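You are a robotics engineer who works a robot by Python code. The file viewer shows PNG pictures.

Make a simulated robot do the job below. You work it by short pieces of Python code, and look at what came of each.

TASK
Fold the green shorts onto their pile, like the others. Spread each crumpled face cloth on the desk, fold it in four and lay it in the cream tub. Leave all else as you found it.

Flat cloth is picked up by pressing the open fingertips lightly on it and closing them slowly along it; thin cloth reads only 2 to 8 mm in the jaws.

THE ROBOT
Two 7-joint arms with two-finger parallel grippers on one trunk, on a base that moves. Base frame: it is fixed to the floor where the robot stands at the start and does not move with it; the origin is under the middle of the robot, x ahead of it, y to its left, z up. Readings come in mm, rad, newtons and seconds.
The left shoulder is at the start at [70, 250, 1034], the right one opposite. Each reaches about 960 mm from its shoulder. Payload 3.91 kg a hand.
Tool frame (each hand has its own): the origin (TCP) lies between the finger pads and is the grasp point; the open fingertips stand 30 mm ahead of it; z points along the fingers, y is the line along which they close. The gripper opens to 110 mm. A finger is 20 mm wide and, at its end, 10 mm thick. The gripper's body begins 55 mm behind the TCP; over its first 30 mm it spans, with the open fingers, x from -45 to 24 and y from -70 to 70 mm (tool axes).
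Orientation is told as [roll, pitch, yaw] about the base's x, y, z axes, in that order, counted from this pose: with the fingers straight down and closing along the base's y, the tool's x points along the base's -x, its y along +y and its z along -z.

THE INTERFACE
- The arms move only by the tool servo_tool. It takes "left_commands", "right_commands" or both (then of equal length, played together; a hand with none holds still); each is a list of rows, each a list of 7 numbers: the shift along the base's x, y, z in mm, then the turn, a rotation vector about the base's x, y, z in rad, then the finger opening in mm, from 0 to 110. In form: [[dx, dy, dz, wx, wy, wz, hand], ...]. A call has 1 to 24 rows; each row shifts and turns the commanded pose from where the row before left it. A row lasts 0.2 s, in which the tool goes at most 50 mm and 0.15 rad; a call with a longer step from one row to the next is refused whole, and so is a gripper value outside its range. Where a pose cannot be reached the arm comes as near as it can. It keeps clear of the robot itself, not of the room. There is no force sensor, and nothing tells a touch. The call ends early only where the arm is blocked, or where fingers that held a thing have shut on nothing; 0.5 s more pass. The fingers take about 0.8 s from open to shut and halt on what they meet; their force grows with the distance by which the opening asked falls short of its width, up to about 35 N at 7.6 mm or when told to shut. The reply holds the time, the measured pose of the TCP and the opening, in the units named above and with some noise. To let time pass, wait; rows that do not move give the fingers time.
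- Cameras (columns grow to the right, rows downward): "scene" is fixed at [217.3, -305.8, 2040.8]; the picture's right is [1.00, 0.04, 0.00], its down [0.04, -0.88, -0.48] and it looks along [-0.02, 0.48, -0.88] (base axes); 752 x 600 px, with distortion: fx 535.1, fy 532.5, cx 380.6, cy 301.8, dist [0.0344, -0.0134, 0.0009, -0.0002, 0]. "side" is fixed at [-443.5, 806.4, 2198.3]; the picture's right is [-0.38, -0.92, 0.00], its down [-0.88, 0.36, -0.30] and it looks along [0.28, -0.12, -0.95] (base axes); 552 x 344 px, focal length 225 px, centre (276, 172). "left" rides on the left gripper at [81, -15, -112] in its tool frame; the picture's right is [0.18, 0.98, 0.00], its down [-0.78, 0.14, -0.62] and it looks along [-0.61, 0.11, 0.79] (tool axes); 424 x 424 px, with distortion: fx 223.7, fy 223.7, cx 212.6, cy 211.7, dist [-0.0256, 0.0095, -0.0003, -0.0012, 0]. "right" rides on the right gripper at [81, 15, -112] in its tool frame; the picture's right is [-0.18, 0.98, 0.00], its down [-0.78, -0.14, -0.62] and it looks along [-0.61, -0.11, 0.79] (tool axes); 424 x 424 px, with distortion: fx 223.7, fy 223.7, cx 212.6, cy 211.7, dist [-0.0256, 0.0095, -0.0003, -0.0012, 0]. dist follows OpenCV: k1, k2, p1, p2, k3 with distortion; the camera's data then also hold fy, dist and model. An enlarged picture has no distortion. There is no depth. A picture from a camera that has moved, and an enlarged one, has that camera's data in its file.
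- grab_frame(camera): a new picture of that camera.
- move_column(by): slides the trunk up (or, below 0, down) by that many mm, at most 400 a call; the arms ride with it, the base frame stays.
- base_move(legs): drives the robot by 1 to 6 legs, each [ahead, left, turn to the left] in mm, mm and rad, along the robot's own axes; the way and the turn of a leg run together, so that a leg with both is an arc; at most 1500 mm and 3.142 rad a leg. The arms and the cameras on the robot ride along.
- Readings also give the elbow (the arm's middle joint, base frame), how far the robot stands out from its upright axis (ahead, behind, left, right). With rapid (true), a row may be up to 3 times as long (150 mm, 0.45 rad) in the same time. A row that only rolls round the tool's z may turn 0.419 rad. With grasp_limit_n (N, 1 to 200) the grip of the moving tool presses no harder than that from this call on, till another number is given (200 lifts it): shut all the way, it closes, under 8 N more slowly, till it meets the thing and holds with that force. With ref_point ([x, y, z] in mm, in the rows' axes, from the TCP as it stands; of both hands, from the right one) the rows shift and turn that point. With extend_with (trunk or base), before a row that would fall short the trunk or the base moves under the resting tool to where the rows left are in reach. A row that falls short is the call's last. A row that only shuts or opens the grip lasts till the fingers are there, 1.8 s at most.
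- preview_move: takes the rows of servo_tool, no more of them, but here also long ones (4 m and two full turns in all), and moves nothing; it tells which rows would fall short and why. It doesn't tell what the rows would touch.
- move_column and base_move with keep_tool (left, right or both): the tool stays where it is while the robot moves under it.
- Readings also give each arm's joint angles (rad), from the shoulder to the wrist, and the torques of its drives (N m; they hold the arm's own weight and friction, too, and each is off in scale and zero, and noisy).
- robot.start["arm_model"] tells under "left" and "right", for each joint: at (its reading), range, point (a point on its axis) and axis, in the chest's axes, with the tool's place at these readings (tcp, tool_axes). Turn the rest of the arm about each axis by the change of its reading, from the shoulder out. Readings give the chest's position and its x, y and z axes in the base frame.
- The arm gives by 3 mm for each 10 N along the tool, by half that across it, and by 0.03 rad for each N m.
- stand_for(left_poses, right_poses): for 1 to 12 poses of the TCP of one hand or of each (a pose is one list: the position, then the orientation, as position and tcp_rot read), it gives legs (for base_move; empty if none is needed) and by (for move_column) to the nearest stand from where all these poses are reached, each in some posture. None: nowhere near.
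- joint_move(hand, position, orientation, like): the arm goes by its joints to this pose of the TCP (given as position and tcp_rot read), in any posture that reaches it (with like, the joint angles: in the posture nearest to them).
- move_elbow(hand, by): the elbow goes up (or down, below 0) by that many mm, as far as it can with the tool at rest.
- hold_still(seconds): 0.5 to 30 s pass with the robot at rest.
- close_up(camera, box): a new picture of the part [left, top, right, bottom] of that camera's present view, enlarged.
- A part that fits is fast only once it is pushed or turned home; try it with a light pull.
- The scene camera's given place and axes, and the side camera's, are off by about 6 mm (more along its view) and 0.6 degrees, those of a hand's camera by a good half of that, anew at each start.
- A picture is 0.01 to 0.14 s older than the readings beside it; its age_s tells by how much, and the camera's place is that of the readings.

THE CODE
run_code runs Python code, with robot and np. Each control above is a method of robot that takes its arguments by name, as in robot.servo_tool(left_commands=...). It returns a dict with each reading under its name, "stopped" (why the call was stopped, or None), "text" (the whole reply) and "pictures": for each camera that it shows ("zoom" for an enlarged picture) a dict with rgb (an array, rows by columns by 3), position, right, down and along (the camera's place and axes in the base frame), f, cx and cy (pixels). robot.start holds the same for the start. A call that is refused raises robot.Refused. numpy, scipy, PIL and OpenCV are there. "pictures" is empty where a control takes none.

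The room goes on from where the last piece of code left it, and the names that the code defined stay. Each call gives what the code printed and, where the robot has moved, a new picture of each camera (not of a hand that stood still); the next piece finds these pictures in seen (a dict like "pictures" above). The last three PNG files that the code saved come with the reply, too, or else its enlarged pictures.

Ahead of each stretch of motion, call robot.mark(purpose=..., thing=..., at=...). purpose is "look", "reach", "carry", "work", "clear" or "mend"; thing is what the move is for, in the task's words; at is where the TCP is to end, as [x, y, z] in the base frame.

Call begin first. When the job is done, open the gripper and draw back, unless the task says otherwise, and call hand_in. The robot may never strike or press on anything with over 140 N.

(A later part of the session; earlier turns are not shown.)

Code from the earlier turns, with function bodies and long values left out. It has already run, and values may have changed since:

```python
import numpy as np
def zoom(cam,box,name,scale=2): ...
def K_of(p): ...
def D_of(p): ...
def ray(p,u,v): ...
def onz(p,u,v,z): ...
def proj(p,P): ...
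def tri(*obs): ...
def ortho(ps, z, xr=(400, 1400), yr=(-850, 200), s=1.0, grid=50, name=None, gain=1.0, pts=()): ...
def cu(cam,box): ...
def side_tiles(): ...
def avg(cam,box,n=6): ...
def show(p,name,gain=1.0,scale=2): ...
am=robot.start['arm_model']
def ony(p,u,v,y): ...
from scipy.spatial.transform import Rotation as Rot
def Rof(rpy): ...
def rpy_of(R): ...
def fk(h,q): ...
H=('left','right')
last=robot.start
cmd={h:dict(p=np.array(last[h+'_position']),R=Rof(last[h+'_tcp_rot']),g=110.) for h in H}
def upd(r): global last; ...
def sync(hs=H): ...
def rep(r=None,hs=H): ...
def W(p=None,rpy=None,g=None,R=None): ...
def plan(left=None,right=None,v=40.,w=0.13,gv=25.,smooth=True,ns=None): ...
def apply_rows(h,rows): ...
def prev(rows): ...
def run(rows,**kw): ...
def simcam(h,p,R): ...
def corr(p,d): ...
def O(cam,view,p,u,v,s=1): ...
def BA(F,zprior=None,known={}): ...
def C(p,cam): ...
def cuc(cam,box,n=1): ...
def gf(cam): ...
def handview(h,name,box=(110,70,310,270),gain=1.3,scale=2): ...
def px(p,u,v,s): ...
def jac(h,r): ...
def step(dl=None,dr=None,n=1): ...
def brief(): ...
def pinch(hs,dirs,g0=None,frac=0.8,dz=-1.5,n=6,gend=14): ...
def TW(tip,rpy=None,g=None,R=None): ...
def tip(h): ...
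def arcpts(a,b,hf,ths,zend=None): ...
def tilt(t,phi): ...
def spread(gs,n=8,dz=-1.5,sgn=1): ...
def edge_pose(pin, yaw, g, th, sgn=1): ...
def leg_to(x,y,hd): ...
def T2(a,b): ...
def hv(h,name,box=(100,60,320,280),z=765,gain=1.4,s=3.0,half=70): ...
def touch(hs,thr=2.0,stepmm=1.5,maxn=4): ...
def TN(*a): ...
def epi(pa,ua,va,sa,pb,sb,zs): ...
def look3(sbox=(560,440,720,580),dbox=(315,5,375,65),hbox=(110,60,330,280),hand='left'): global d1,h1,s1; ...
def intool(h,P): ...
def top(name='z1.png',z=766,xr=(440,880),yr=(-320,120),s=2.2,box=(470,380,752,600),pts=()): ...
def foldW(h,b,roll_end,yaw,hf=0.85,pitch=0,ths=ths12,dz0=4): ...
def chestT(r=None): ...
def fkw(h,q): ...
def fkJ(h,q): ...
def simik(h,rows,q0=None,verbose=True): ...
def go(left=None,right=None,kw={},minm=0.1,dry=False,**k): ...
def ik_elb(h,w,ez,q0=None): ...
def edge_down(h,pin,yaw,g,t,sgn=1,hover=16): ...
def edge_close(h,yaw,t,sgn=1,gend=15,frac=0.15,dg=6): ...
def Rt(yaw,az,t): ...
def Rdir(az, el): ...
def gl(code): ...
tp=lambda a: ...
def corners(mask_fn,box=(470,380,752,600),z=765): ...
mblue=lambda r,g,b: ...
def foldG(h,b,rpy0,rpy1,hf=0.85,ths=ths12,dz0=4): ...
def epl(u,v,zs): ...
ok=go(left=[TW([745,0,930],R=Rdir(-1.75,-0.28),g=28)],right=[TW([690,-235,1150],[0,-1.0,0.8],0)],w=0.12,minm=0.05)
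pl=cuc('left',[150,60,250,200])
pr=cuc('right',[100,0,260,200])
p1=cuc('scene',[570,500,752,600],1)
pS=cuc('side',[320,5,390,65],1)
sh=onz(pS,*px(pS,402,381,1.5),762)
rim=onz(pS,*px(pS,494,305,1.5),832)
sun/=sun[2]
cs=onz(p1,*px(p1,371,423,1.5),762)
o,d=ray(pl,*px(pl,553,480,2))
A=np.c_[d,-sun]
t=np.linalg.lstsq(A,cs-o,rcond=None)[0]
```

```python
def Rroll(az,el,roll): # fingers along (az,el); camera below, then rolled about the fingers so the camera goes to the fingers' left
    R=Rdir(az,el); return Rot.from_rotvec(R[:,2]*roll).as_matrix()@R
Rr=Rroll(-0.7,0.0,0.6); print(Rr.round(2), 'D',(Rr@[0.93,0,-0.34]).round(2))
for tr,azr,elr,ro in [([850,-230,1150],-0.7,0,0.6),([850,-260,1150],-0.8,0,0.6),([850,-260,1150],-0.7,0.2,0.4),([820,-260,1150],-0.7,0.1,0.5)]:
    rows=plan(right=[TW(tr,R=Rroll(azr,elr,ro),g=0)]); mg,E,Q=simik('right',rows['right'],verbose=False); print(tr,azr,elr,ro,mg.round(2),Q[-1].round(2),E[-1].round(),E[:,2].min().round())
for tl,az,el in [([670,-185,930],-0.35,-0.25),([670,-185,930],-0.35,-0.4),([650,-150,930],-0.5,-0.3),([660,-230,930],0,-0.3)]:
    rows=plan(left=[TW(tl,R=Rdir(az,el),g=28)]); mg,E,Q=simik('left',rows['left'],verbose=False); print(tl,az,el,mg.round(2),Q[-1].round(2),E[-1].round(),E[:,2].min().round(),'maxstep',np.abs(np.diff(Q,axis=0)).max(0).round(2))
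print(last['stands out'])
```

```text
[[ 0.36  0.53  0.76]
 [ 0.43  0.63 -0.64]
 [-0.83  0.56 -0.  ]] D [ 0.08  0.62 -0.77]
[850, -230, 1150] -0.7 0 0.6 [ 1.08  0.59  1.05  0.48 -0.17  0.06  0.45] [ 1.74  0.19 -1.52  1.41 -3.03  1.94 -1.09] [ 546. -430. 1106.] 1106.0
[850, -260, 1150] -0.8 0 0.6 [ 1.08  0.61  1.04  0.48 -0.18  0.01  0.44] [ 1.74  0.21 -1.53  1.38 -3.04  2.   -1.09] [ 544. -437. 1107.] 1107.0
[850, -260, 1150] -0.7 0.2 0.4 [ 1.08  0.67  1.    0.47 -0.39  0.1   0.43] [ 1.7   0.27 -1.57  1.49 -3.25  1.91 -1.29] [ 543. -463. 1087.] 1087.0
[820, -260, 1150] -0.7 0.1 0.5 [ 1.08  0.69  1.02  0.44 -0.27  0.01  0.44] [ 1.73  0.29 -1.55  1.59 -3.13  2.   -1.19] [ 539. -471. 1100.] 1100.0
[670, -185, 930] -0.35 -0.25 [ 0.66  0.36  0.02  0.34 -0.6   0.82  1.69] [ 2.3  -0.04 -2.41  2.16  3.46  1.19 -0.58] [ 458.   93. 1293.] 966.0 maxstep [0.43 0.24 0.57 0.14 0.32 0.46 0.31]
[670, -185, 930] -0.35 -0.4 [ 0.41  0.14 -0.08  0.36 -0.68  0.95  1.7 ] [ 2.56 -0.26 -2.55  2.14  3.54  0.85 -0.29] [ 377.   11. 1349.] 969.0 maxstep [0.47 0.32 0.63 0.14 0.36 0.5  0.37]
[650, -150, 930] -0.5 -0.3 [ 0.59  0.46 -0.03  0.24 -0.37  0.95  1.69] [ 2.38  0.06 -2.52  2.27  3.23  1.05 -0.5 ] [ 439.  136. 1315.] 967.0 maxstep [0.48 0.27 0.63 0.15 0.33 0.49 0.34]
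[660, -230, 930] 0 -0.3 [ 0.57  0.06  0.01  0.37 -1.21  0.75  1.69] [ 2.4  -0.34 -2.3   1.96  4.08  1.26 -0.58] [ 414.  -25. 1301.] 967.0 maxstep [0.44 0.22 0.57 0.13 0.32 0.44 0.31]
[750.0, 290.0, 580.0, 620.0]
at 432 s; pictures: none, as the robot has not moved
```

```python
print(last['left_joint angles'],last['right_joint angles'],last['chest position'],last['trunk travel left (down, up)'])
print(np.array(am['left']['range']).round(2).tolist()); print(np.array(am['right']['range']).round(2).tolist())
for tr in ([850,-260,1135],[880,-290,1135],[820,-290,1135]):
  for azr,elr,ro in [(-0.7,-0.3,0),(-0.8,-0.3,0),(-0.9,-0.45,0),(-0.6,-0.2,0)]:
    rows=plan(right=[TW(tr,R=Rroll(azr,elr,ro),g=0)]); mg,E,Q=simik('right',rows['right'],verbose=False); print(tr,azr,elr,ro,mg.round(2),E[-1].round(),E[:,2].min().round())
for tl,az,el,mid in [([680,-250,920],0,-0.3,(-1.0,-1.0)),([680,-250,920],0.2,-0.3,(-1.0,-1.1)),([680,-220,920],-0.15,-0.35,(-1.0,-1.1))]:
    rows=plan(left=[TW([690,-100,915],R=Rdir(*mid),g=28),TW(tl,R=Rdir(az,el),g=28)]); mg,E,Q=simik('left',rows['left'],verbose=False); print(tl,az,el,len(Q),mg.round(2),Q[-1].round(2),E[-1].round(),E[:,2].min().round(),'maxstep',np.abs(np.diff(Q,axis=0)).max(0).round(2))
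```

```text
[1.325, 0.74, -1.274, 1.316, 2.609, -1.246, -1.393] [1.885, 0.887, -1.304, 1.957, -1.555, 1.018, -2.716] [86.2, -129.3, 1037.7] [-474.0, 466.0]
[[-1.15, 2.97], [-0.4, 2.57], [-2.57, 2.57], [0.03, 2.51], [-2.86, 2.86], [-2.01, 2.01], [-3.0, 3.0]]
[[-1.15, 2.97], [-0.4, 2.57], [-2.57, 2.57], [0.03, 2.51], [-2.86, 2.86], [-2.01, 2.01], [-3.0, 3.0]]
[850, -260, 1135] -0.7 -0.3 0 [1.   0.65 0.88 0.55 0.38 0.16 0.43] [ 522. -454. 1178.] 1132.0
[850, -260, 1135] -0.8 -0.3 0 [0.99 0.6  0.86 0.55 0.39 0.09 0.43] [ 525. -433. 1180.] 1133.0
[850, -260, 1135] -0.9 -0.45 0 [0.96 0.54 0.86 0.56 0.57 0.07 0.43] [ 523. -412. 1192.] 1133.0
[850, -260, 1135] -0.6 -0.2 0 [1.03 0.71 0.9  0.54 0.24 0.2  0.42] [ 522. -477. 1163.] 1131.0
[880, -290, 1135] -0.7 -0.3 0 [1.02 0.68 0.89 0.56 0.34 0.24 0.42] [ 522. -467. 1169.] 1131.0
[880, -290, 1135] -0.8 -0.3 0 [1.01 0.63 0.87 0.56 0.35 0.17 0.42] [ 526. -445. 1171.] 1132.0
[880, -290, 1135] -0.9 -0.45 0 [0.98 0.56 0.86 0.57 0.53 0.15 0.42] [ 525. -420. 1184.] 1132.0
[880, -290, 1135] -0.6 -0.2 0 [1.05 0.74 0.91 0.55 0.2  0.29 0.41] [ 521. -491. 1153.] 1130.0
[820, -290, 1135] -0.7 -0.3 0 [0.99 0.75 0.89 0.53 0.39 0.1  0.43] [ 511. -494. 1180.] 1132.0
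[820, -290, 1135] -0.8 -0.3 0 [0.98 0.7  0.87 0.53 0.4  0.04 0.43] [ 515. -474. 1183.] 1132.0
[820, -290, 1135] -0.9 -0.45 0 [0.95 0.65 0.87 0.54 0.58 0.02 0.43] [ 514. -455. 1196.] 1133.0
[820, -290, 1135] -0.6 -0.2 0 [1.03 0.8  0.91 0.51 0.24 0.15 0.42] [ 509. -514. 1164.] 1130.0
[680, -250, 920] 0 -0.3 18 [0.92 0.34 0.55 0.46 0.33 0.35 0.93] [ 1.85 -0.07 -1.94  1.86  0.56 -1.66  2.07] [ 536.   80. 1141.] 982.0 maxstep [0.11 0.09 0.1  0.11 0.22 0.14 0.31]
[680, -250, 920] 0.2 -0.3 20 [0.88 0.2  0.54 0.5  0.33 0.27 0.79] [ 1.94 -0.2  -2.01  1.74  0.78 -1.73  2.21] [ 517.   27. 1170.] 982.0 maxstep [0.09 0.09 0.09 0.1  0.19 0.13 0.29]
[680, -220, 920] -0.15 -0.35 18 [0.9  0.49 0.55 0.45 0.33 0.51 0.99] [ 1.88  0.09 -1.96  2.    0.5  -1.5   2.01] [ 535.  142. 1150.] 982.0 maxstep [0.09 0.08 0.09 0.1  0.22 0.14 0.3 ]
at 432 s; pictures: none, as the robot has not moved
```

```python
robot.mark(purpose='reach',thing='orange face cloth',at=[660,-238,924])
ok=go(left=[TW([690,-90,915],R=Rdir(-1.0,-1.0),g=28),TW([690,-240,915],R=Rdir(-0.05,-0.3),g=28)],
   right=[TW([800,-245,1145],R=Rdir(-0.05,-0.42),g=0),TW([885,-255,1135],R=Rdir(-0.8,-0.3),g=0)],w=0.125)
if ok is not False:
    robot.hold_still(seconds=2.5)
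    print(last['left_joint angles'],last['right_joint angles'],last['right_finger_gap'])
    p1=cuc('scene',[600,480,752,600],1); show(p1,'s.png',1.3,1.5)
    p2=cuc('side',[320,0,390,60],1); show(p2,'d.png',1.3,1.5)
    pl=cuc('left',[120,40,320,240]); show(pl,'l.png',1.4,2)
```

```text
[1.712, 0.033, -1.843, 1.897, 0.403, -1.677, 1.92] [2.026, 0.11, -1.878, 1.171, -2.318, 1.77, -1.464] 3.4
at 442 s; pictures: scene, right, left, side, s.png, d.png, l.png
```

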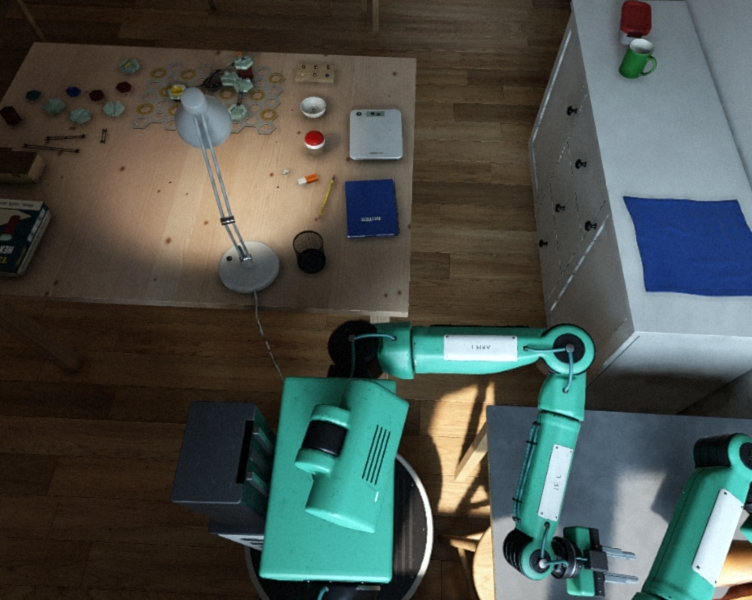

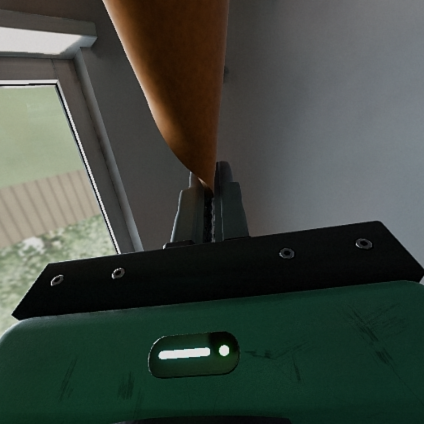

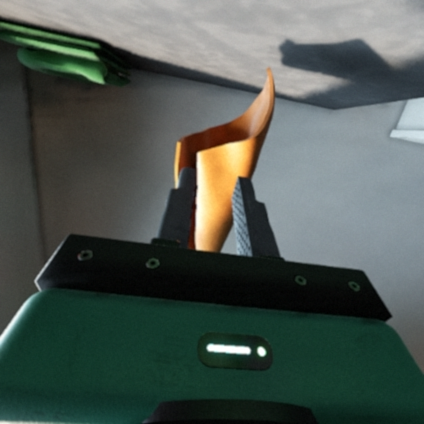

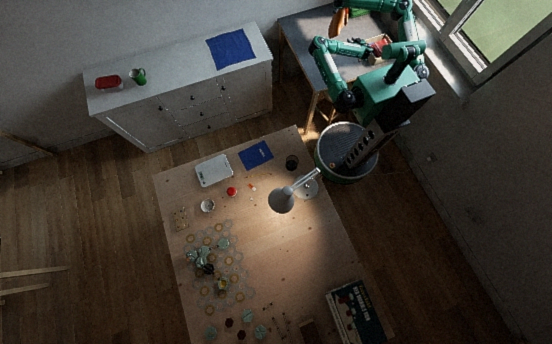

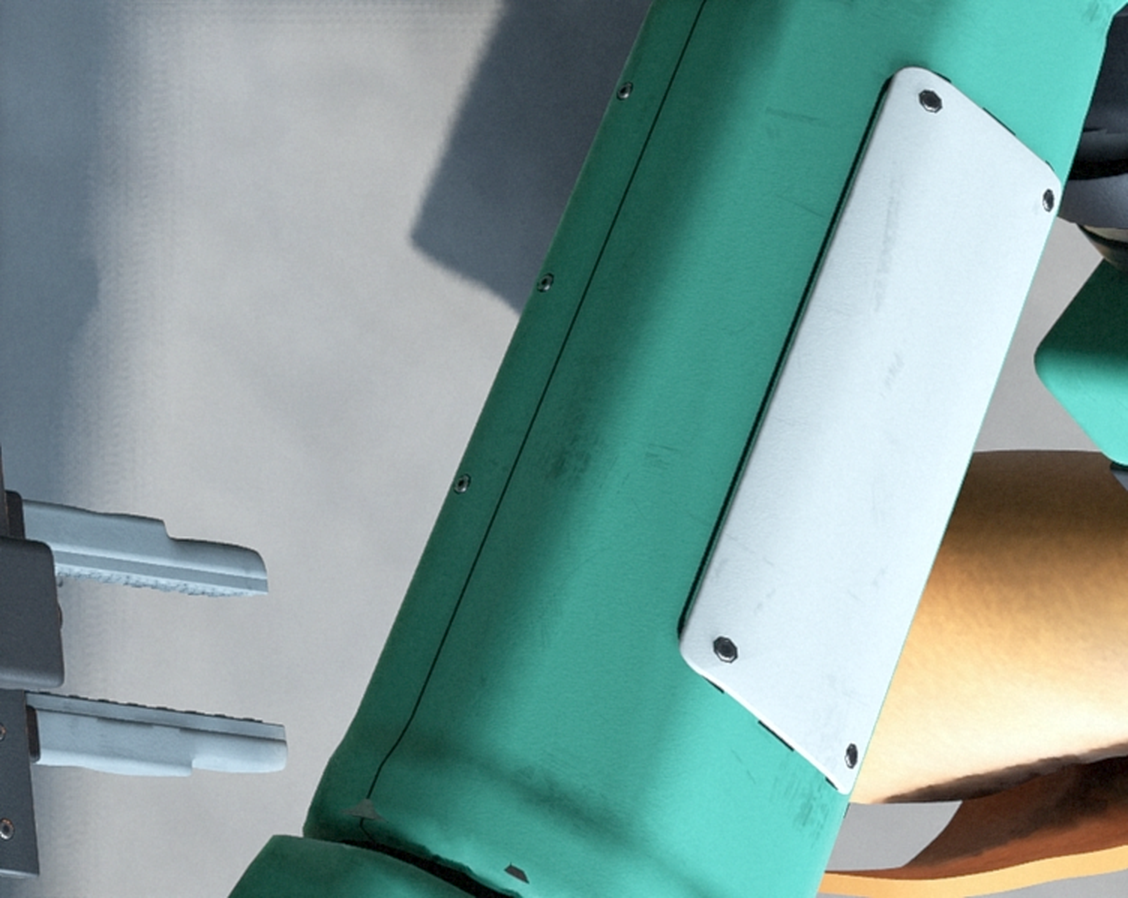

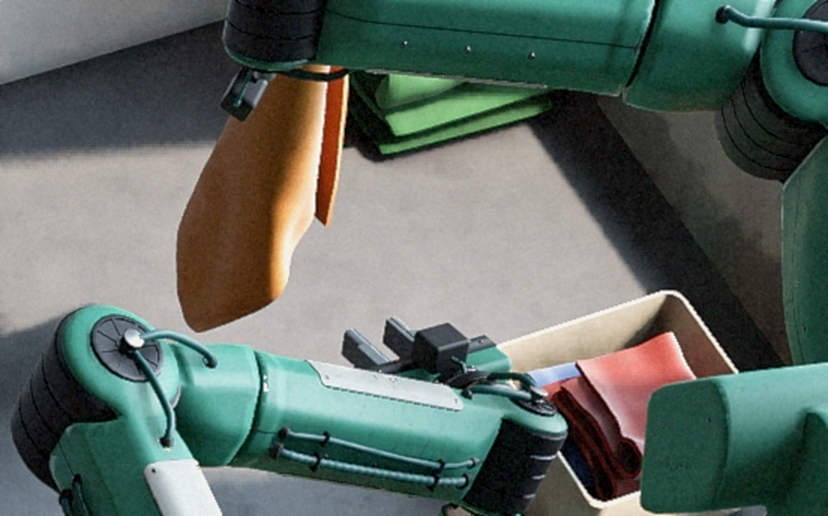

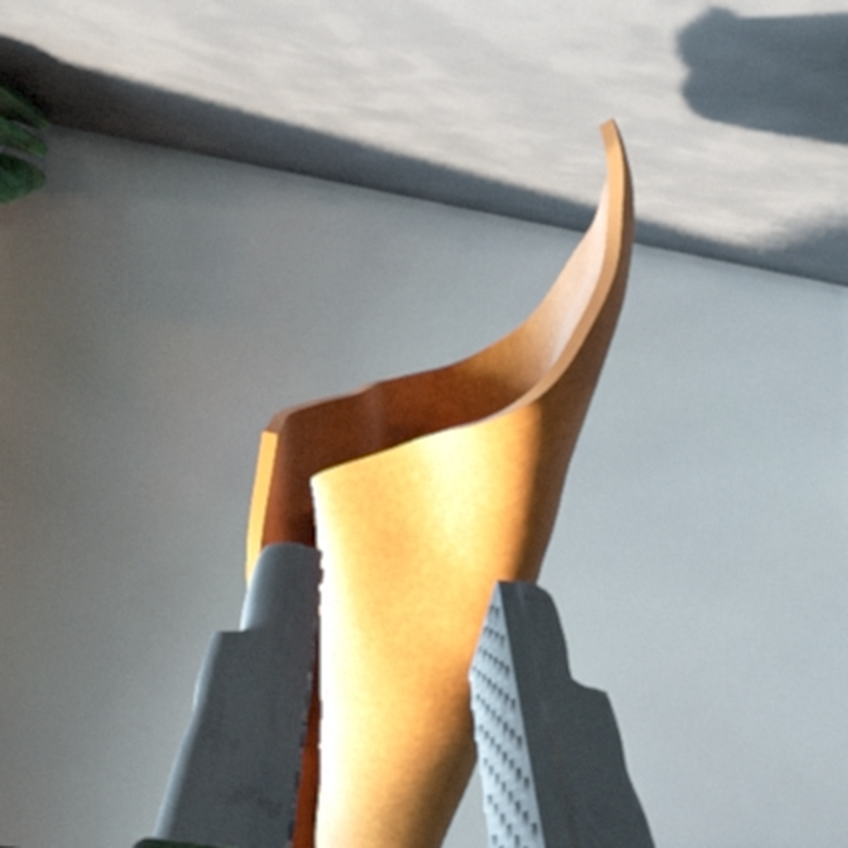

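```python
print('C2',TN((pl,270,432,2),(p2,326,225,1.5)))
for x in (800,820,840,860,880,900):
    print(x,[ (lambda o,d:(o+d*(x-o[0])/d[0]).round().tolist())(*ray(pl,*px(pl,u,v,2))) for (u,v) in [(270,432),(314,477),(283,411),(375,383),(250,560)]])
print('scene',[[onz(p1,*px(p1,u,v,1.5),z).round().tolist() for z in (900,950,1000)] for (u,v) in [(825,885),(905,866),(962,801),(858,802)]])
cs=onz(p1,*px(p1,411,241,1.5),762); print('shadow',cs.round(),[(cs+sun*h).round().tolist() for h in (125,140,155)])
p3=cuc('side',[338,8,358,34],2); show(p3,'d.png',1.3,2)
pl2=cuc('left',[160,120,220,180]); show(pl2,'l.png',1.2,2)
```

```text
C2 (array([ 830.4, -279.8,  895.1]), [1.6, 1.6])
800 [[800.0, -278.0, 894.0], [800.0, -264.0, 904.0], [800.0, -275.0, 888.0], [800.0, -251.0, 877.0], [800.0, -279.0, 930.0]]
820 [[820.0, -280.0, 895.0], [820.0, -265.0, 906.0], [820.0, -277.0, 889.0], [820.0, -252.0, 877.0], [820.0, -281.0, 934.0]]
840 [[840.0, -282.0, 897.0], [840.0, -266.0, 908.0], [840.0, -279.0, 890.0], [840.0, -252.0, 877.0], [840.0, -284.0, 938.0]]
860 [[860.0, -284.0, 898.0], [860.0, -267.0, 910.0], [860.0, -281.0, 891.0], [860.0, -252.0, 877.0], [860.0, -286.0, 942.0]]
880 [[880.0, -286.0, 899.0], [880.0, -269.0, 912.0], [880.0, -283.0, 891.0], [880.0, -252.0, 877.0], [880.0, -288.0, 946.0]]
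900 [[900.0, -288.0, 901.0], [900.0, -270.0, 914.0], [900.0, -285.0, 892.0], [900.0, -252.0, 877.0], [900.0, -290.0, 950.0]]
scene [[[825.0, -281.0, 900.0], [798.0, -282.0, 950.0], [772.0, -283.0, 1000.0]], [[846.0, -276.0, 900.0], [818.0, -278.0, 950.0], [791.0, -279.0, 1000.0]], [[864.0, -261.0, 900.0], [836.0, -263.0, 950.0], [807.0, -265.0, 1000.0]], [[838.0, -263.0, 900.0], [811.0, -264.0, 950.0], [783.0, -266.0, 1000.0]]]
shadow [ 818. -114.  762.] [[800.0, -227.0, 887.0], [798.0, -241.0, 902.0], [796.0, -254.0, 917.0]]
at 443 s; pictures: d.png, l.png
```

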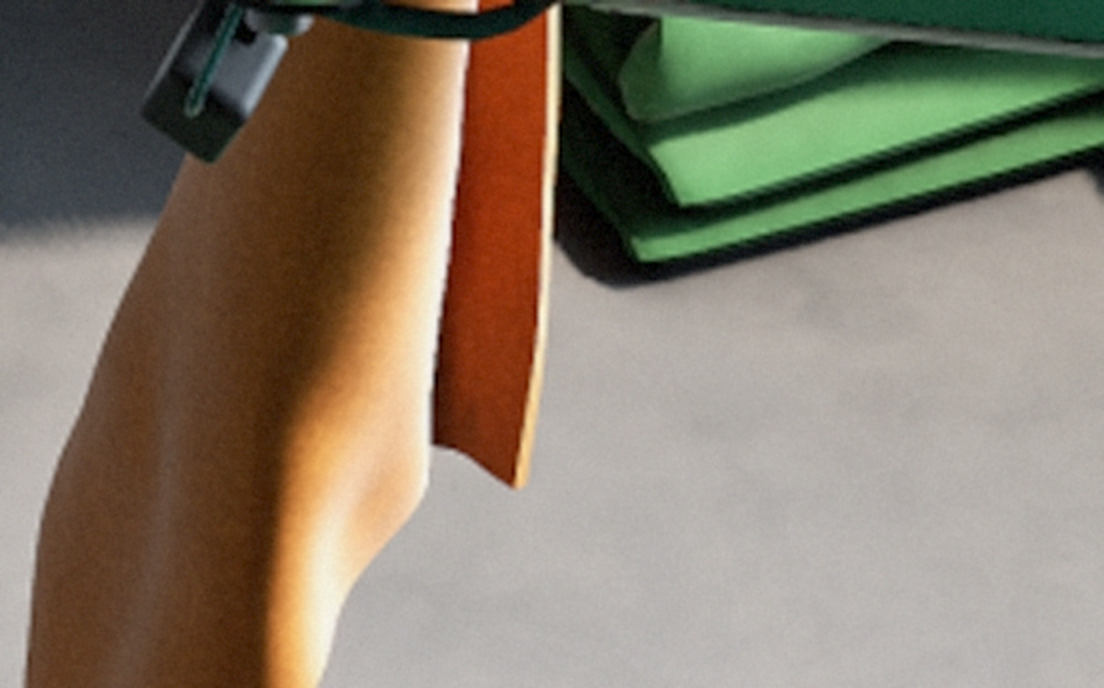

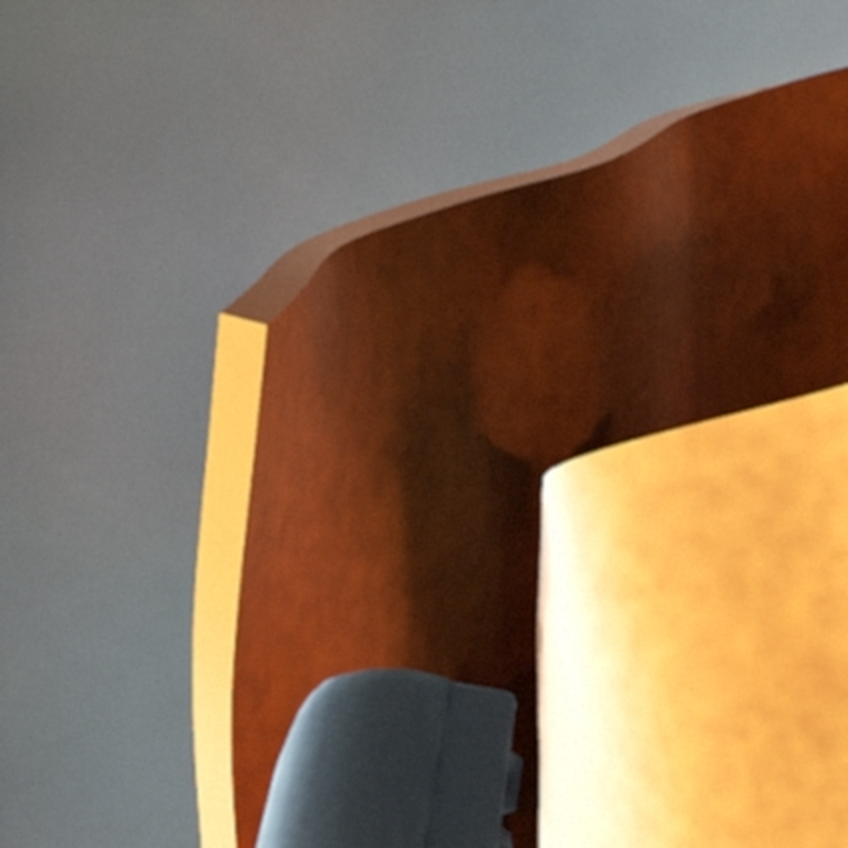

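```python
Rl=Rdir(0.1,-0.25); zl=Rl[:,2]
G=np.array([831,-282,909.])
robot.mark(purpose='reach',thing='orange face cloth',at=(G-6*zl).round().tolist())
ok=go(left=[TW(G-35*zl,R=Rl,g=18)],v=32)
if ok is not False:
    print(last['left_joint angles'],last['left_finger_gap'])
    pl3=cuc('left',[160,110,270,220]); show(pl3,'l.png',1.2,2)
    p3=cuc('side',[338,8,368,42],1); show(p3,'d.png',1.3,2)
    p1=cuc('scene',[640,520,752,600],1); show(p1,'s.png',1.3,1.5)
```

```text
[1.67, -0.141, -1.854, 1.421, 0.398, -1.553, 1.855] 17.0
at 446 s; pictures: scene, left, side, l.png, d.png, s.png
```

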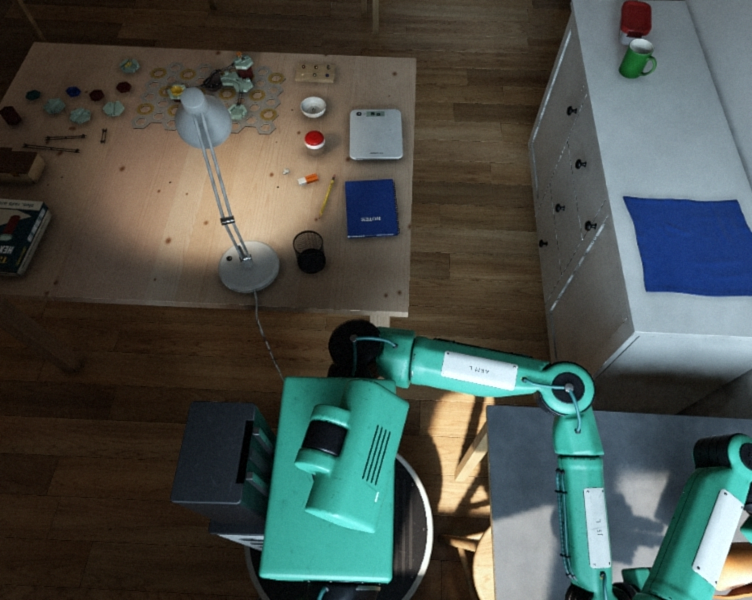

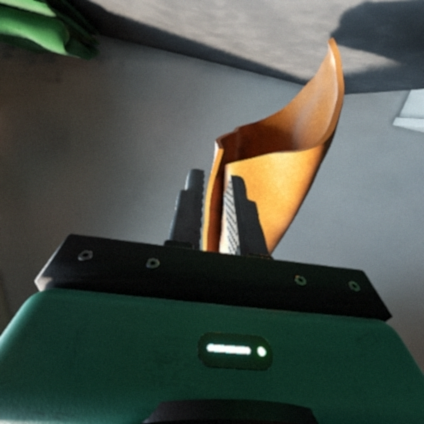

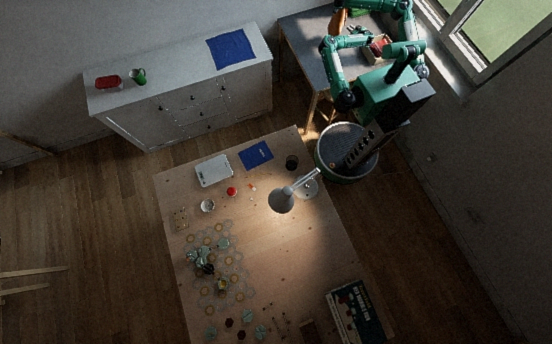

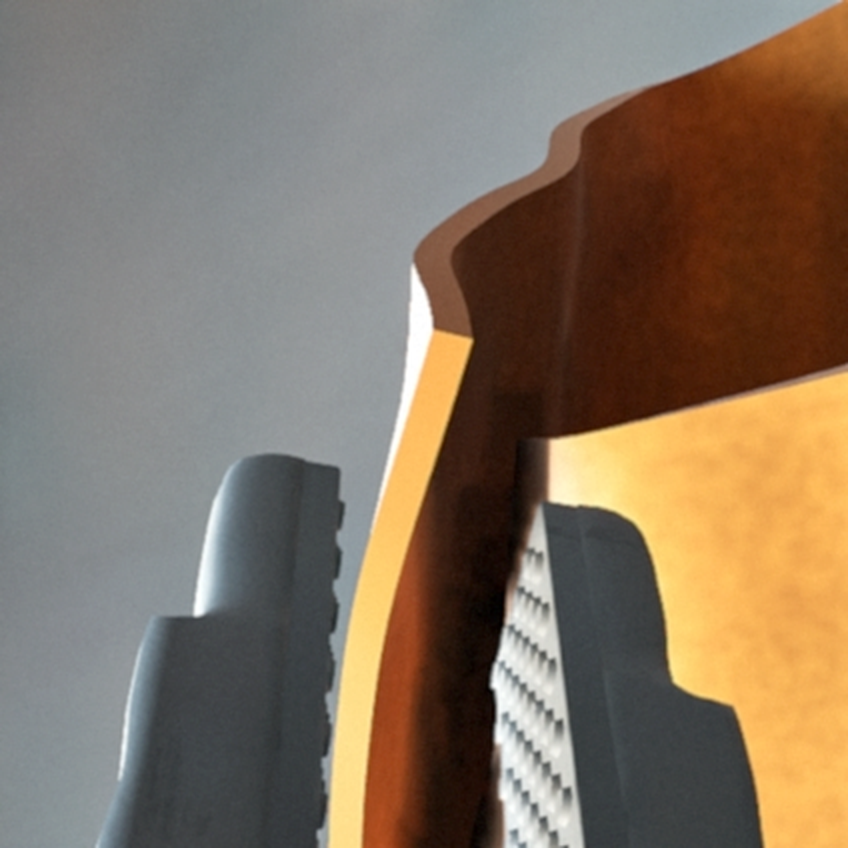

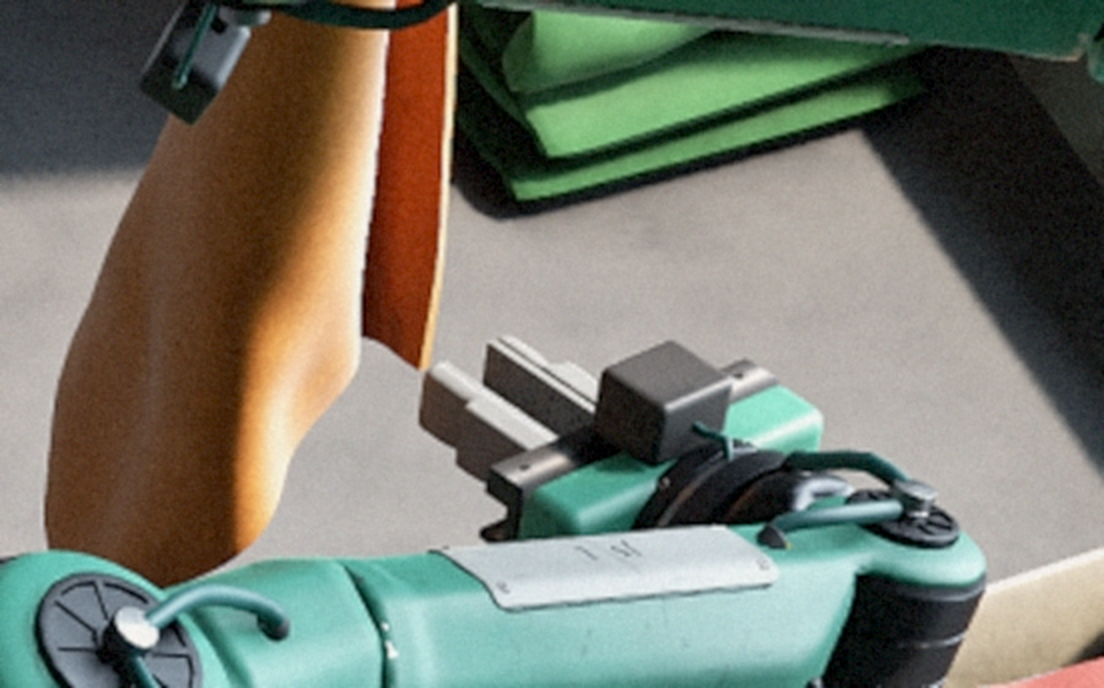

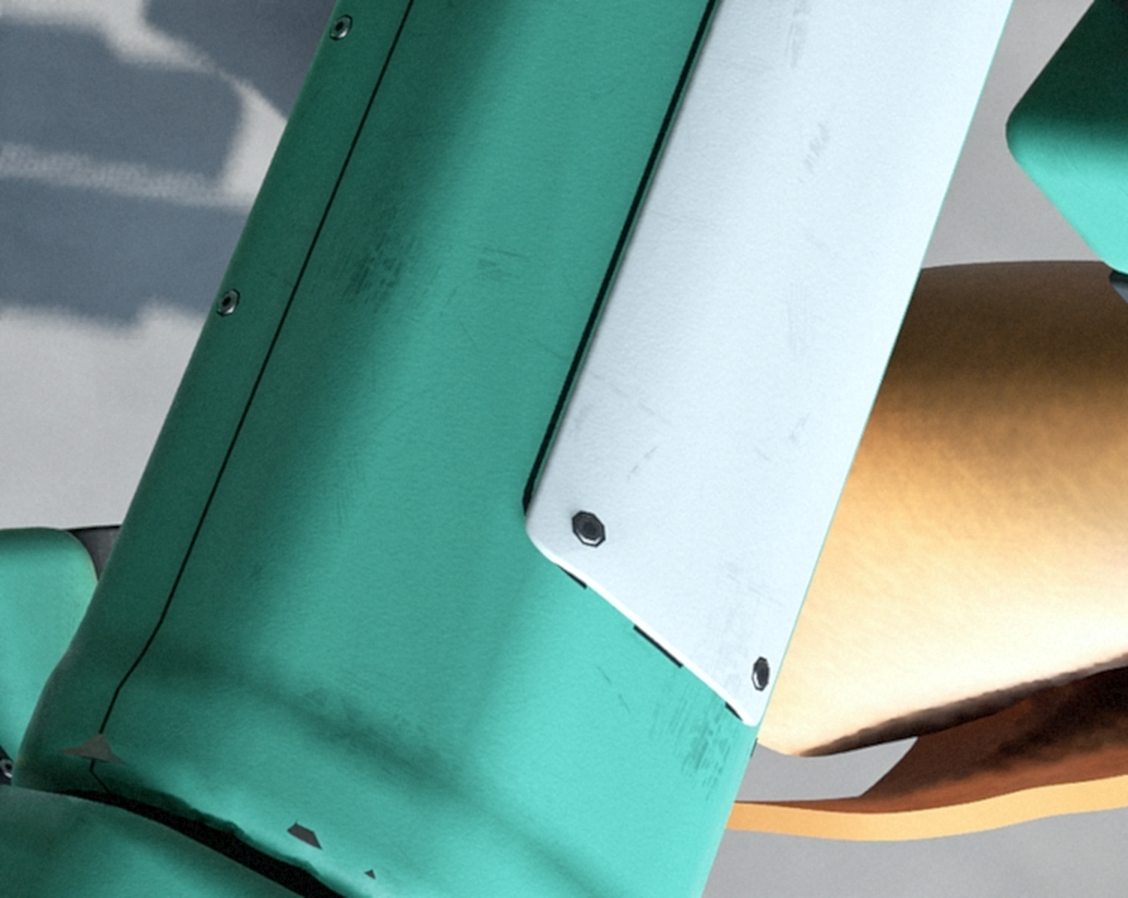

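```python
a=TN((pl3,453,333,2),(pl,270,432,2)); print(a,intool('left',a[0]))
b=TN((pl3,453,333,2),(p3,426,370,2)); print(b,intool('left',b[0]))
c=TN((pl3,520,437,2),(pl,314,477,2)); print('E',c,intool('left',c[0]))
# finger pad corners as a calibration check
Rm=Rof(last['left_tcp_rot']); P=np.array(last['left_position'])
print((proj(pl3,[P+Rm@[10,-8.5,30],P+Rm@[10,8.5,30],P+Rm@[-10,8.5,30]])*2).round())
print((proj(p3,[P+Rm@[-10,13,30],P+Rm@[-10,-13,30],P+Rm@[10,18,30]])*2).round())
for (u,v) in [(453,333),(432,258),(390,520),(520,437)]:
    o,d=ray(pl3,*px(pl3,u,v,2)); ot=Rm.T@(o-P); dt=Rm.T@d
    print((u,v),[(ot+dt*(z-ot[2])/dt[2]).round(1).tolist() for z in (55,65,75,90,105)])
```

```text
(array([ 824.6, -280.7,  896.5]), [0.9, 0.9]) [12.6  1.9 62.1]
(array([ 817.4, -284.7,  898.4]), [3.1, 3.1]) [12.7 -1.3 54.3]
E (array([ 841. , -266.8,  909.4]), [1.3, 1.3]) [-4.3 14.  76.1]
[[348. 472.]
 [528. 501.]
 [484. 676.]]
[[436. 353.]
 [494. 328.]
 [416. 415.]]
(453, 333) [[14.6, 0.9, 55.0], [10.4, 2.0, 65.0], [6.3, 3.0, 75.0], [0.0, 4.6, 90.0], [-6.2, 6.2, 105.0]]
(432, 258) [[22.0, -2.7, 55.0], [18.2, -1.8, 65.0], [14.5, -1.0, 75.0], [8.9, 0.2, 90.0], [3.3, 1.5, 105.0]]
(390, 520) [[-8.0, -1.7, 55.0], [-13.5, -0.8, 65.0], [-19.0, 0.1, 75.0], [-27.3, 1.4, 90.0], [-35.5, 2.8, 105.0]]
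(520, 437) [[4.4, 10.3, 55.0], [-0.4, 11.9, 65.0], [-5.1, 13.5, 75.0], [-12.3, 15.9, 90.0], [-19.5, 18.3, 105.0]]
at 446 s; pictures: none, as the robot has not moved
```

```python
Rm=cmd['left']['R']; t0=tip('left')
t1=t0+Rm@[-1,-2.5,22]; t2=t0+Rm@[-1,-2.5,51]
robot.mark(purpose='reach',thing='orange face cloth',at=(t2-30*Rm[:,2]).round().tolist())
go(left=[TW(t1,R=Rm,g=18),TW(t2,R=Rm,g=18)],v=15)
pl4=cuc('left',[160,120,270,230]); show(pl4,'l.png',1.2,2)
p3=cuc('side',[338,8,368,42],1); show(p3,'d.png',1.3,2)
```

```text
at 448 s; pictures: scene, left, side, l.png, d.png
```

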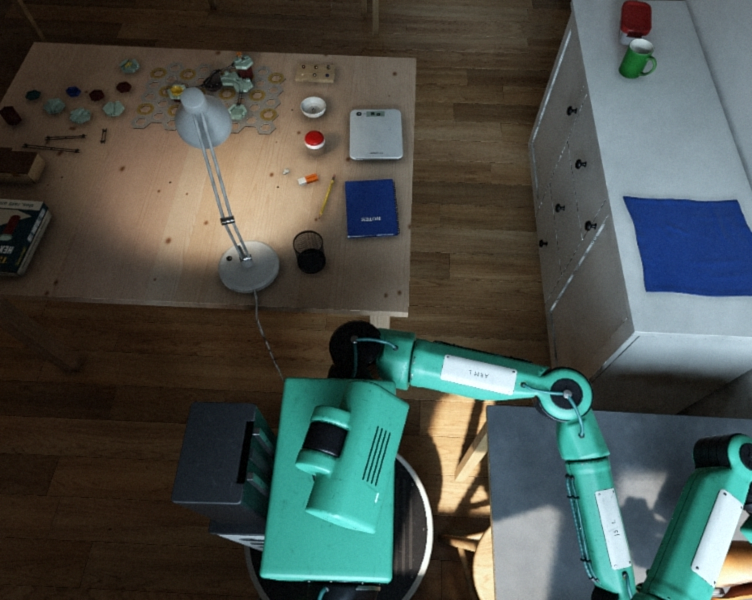

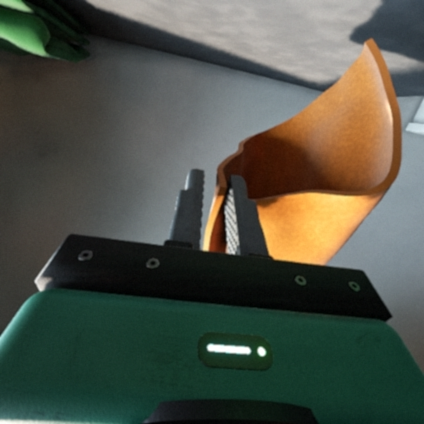

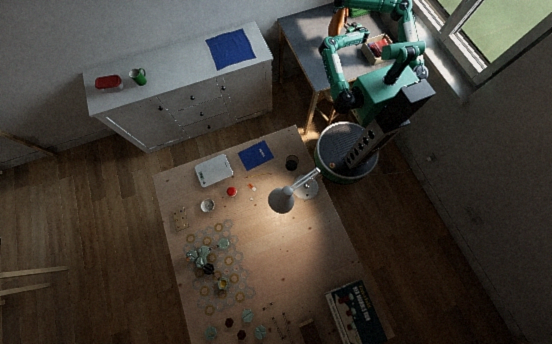

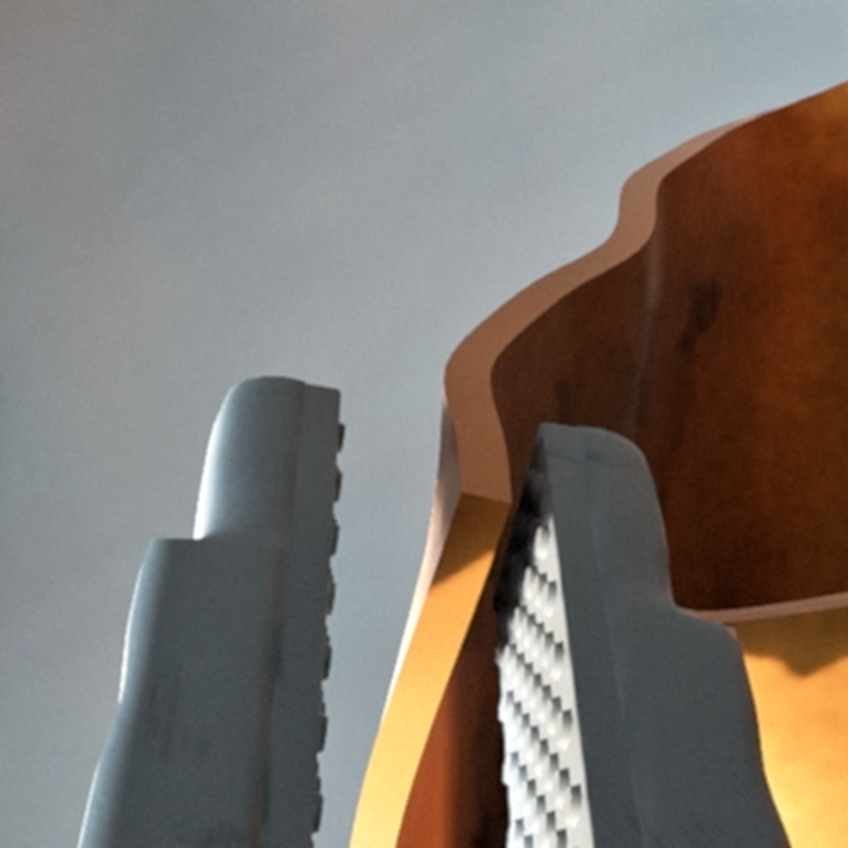

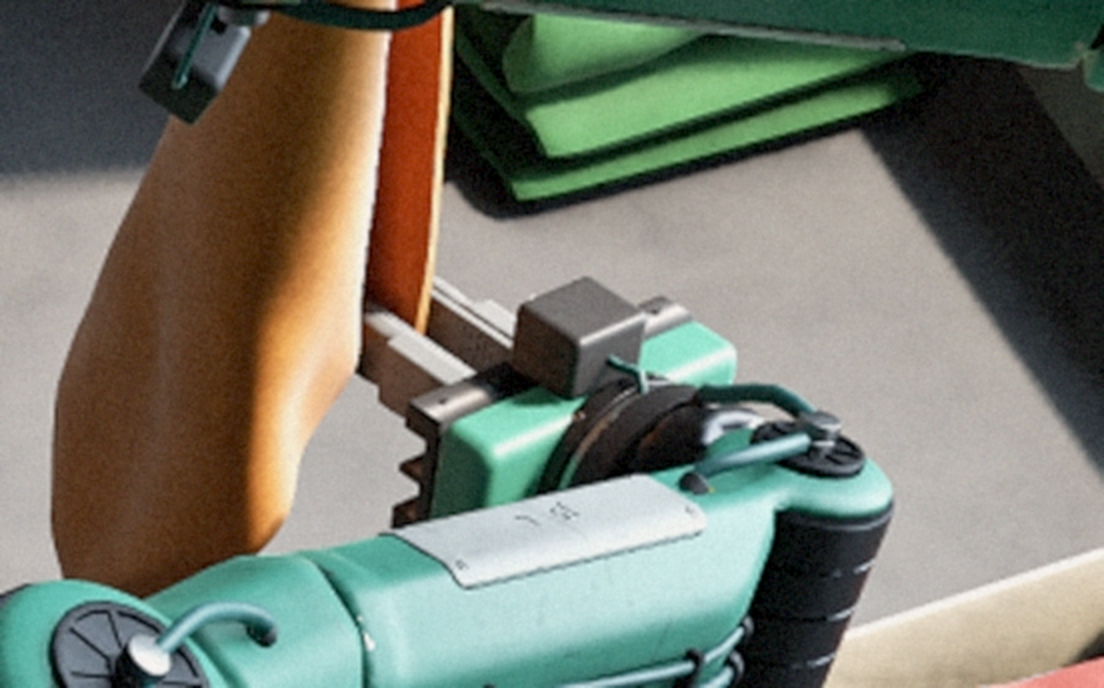

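```python
Rm=Rof(last['left_tcp_rot']); P=np.array(last['left_position'])
o,d=ray(pl4,*px(pl4,486,497,2)); ot=Rm.T@(o-P); dt=Rm.T@d
print([(ot+dt*(x-ot[0])/dt[0]).round(1).tolist() for x in (15,13,11)])
Rm=cmd['left']['R']
go(left=[TW(tip('left')+Rm@[0,1.5,2],R=Rm,g=9),W(None,R=Rm,g=0) if False else TW(tip('left')+Rm@[0,1.5,2],R=Rm,g=0)],gv=6)
robot.hold_still(seconds=0.5)
print(last['left_finger_gap'],last['right_finger_gap'])
pl4=cuc('left',[160,120,270,230]); show(pl4,'l.png',1.2,2)
```

```text
[[15.0, 2.6, 5.9], [13.0, 3.1, 9.4], [11.0, 3.7, 12.8]]
3.2 3.4
at 455 s; pictures: scene, left, side, l.png
```

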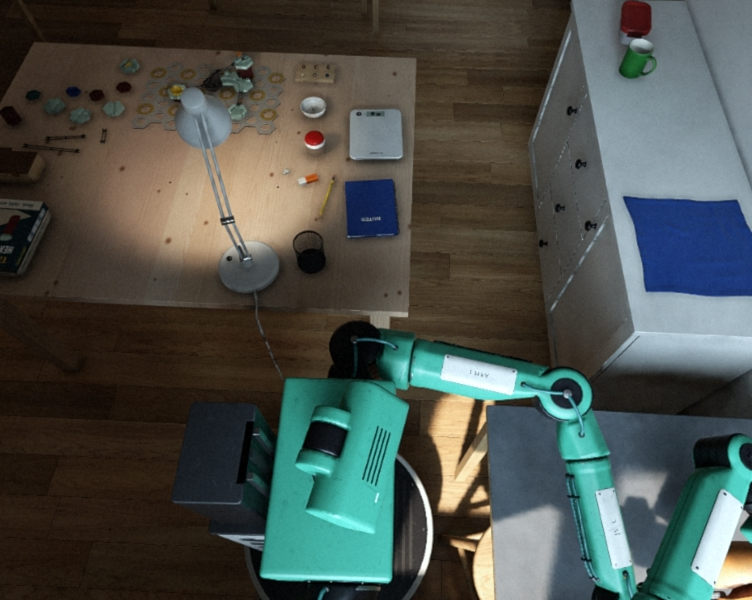

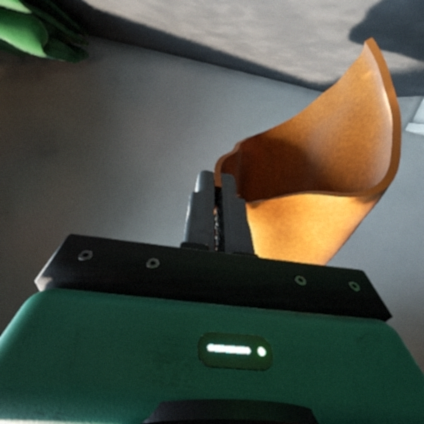

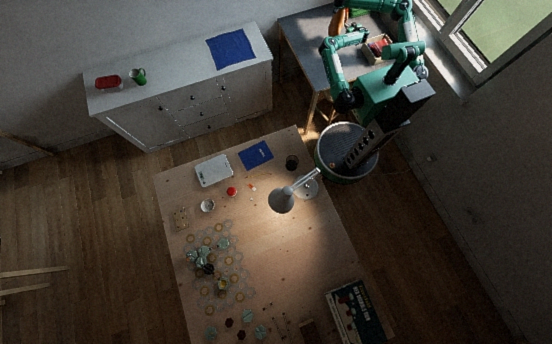

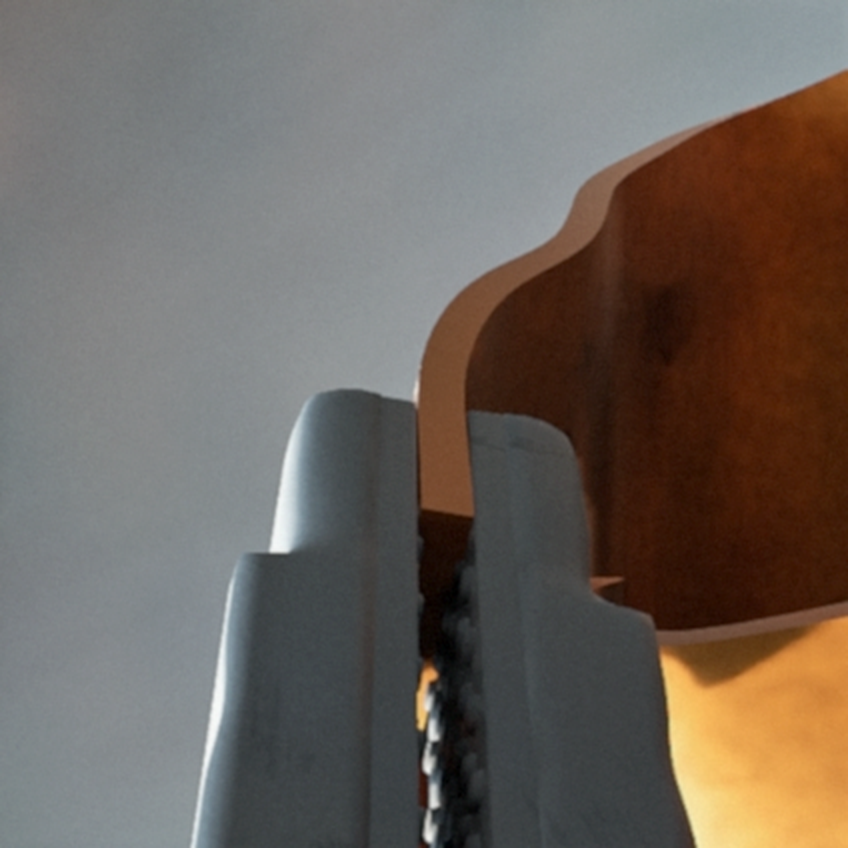

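```python
def bodypts(h,q):
    o,A=chestT(); P,Rc,pts,J=fkJ(h,q); P=o+A@P; R=A@Rc; e=o+A@pts[3]; w=o+A@pts[5]; s=o+A@pts[1]
    L=[]
    def seg(a,b,r,n):
        for t in np.linspace(0,1,n): L.append(np.r_[a+(b-a)*t,r])
    seg(s,e,60,10); seg(e,w,52,12); seg(w,P-100*R[:,2],48,5)
    seg(P+R@[-10,-55,-75],P+R@[-10,55,-75],36,5); seg(P-50*R[:,2],P+25*R[:,2],20,4)
    L.append(np.r_[P+R@[81,-15 if h=='left' else 15,-118],28])
    return np.array(L)
def clear(rows,verbose=True):
    Q={}
    n=len(next(iter(rows.values())))
    for h in H: Q[h]=simik(h,rows[h],verbose=verbose)[2] if h in rows else np.tile(last[h+'_joint angles'],(n,1))
    out=[];zl=[]
    for i in range(n):
        a=bodypts('left',Q['left'][i]); b=bodypts('right',Q['right'][i])
        d=np.linalg.norm(a[:,None,:3]-b[None,:,:3],axis=2)-a[:,None,3]-b[None,:,3]; out.append(d.min()); zl.append(min((a[:,2]-a[:,3]).min(),(b[:,2]-b[:,3]).min()))
    return np.round(out),np.round(zl)
print(tip('left').round(),tip('right').round())
L=[TW([790,-245,930],R=Rroll(0.05,-0.3,-0.3),g=0),TW([750,-200,965],R=Rroll(0.0,-0.35,-0.7),g=0),TW([715,-120,1030],R=Rroll(-0.1,-0.4,-1.7),g=0),TW([700,-30,1140],R=Rroll(-0.2,-0.35,-3.1),g=0)]
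Rs=Rof([0,1.25,-1.15])
Rt_=[TW([885,-255,1125],R=Rdir(-0.8,-0.3),g=0),TW([885,-260,1110],R=Rdir(-0.75,-0.4),g=30),TW([860,-320,1040],[0.3,-0.2,-0.9],g=28),TW([790,-270,935],R=Rs,g=22)]
rows=plan(L,Rt_); print(len(rows['left'])); print(*clear(rows),sep='\n'); print(prev(rows))
```

```text
[ 849. -281.  906.] [ 885. -255. 1135.]
27
 sim left: margins [ 1.31  0.3   0.72  0.37  2.41  0.17 -0.79] q_end [ 1.23  0.31 -0.58  2.14  0.44 -1.83  3.79] elbow_end [519. 235. 921.] min y 66 min z 921
 sim right: margins [0.95 0.51 0.68 0.76 0.54 0.23 1.4 ] q_end [ 1.34  0.45 -1.03  0.8  -0.76  1.77 -1.48] elbow_end [ 516. -536.  958.] min y -545 min z 958
[108. 104.  99.  93.  89.  81.  66.  63.  66.  60.  62.  75.  96. 120.
 145. 161. 175. 189. 203. 218. 233. 249. 258. 267. 275. 285. 294.]
[848. 862. 876. 891. 907. 923. 939. 943. 947. 952. 957. 952. 943. 935.
 926. 919. 913. 906. 899. 893. 887. 882. 876. 872. 867. 864. 861.]
every row is in reach
at 455 s; pictures: scene, side
```

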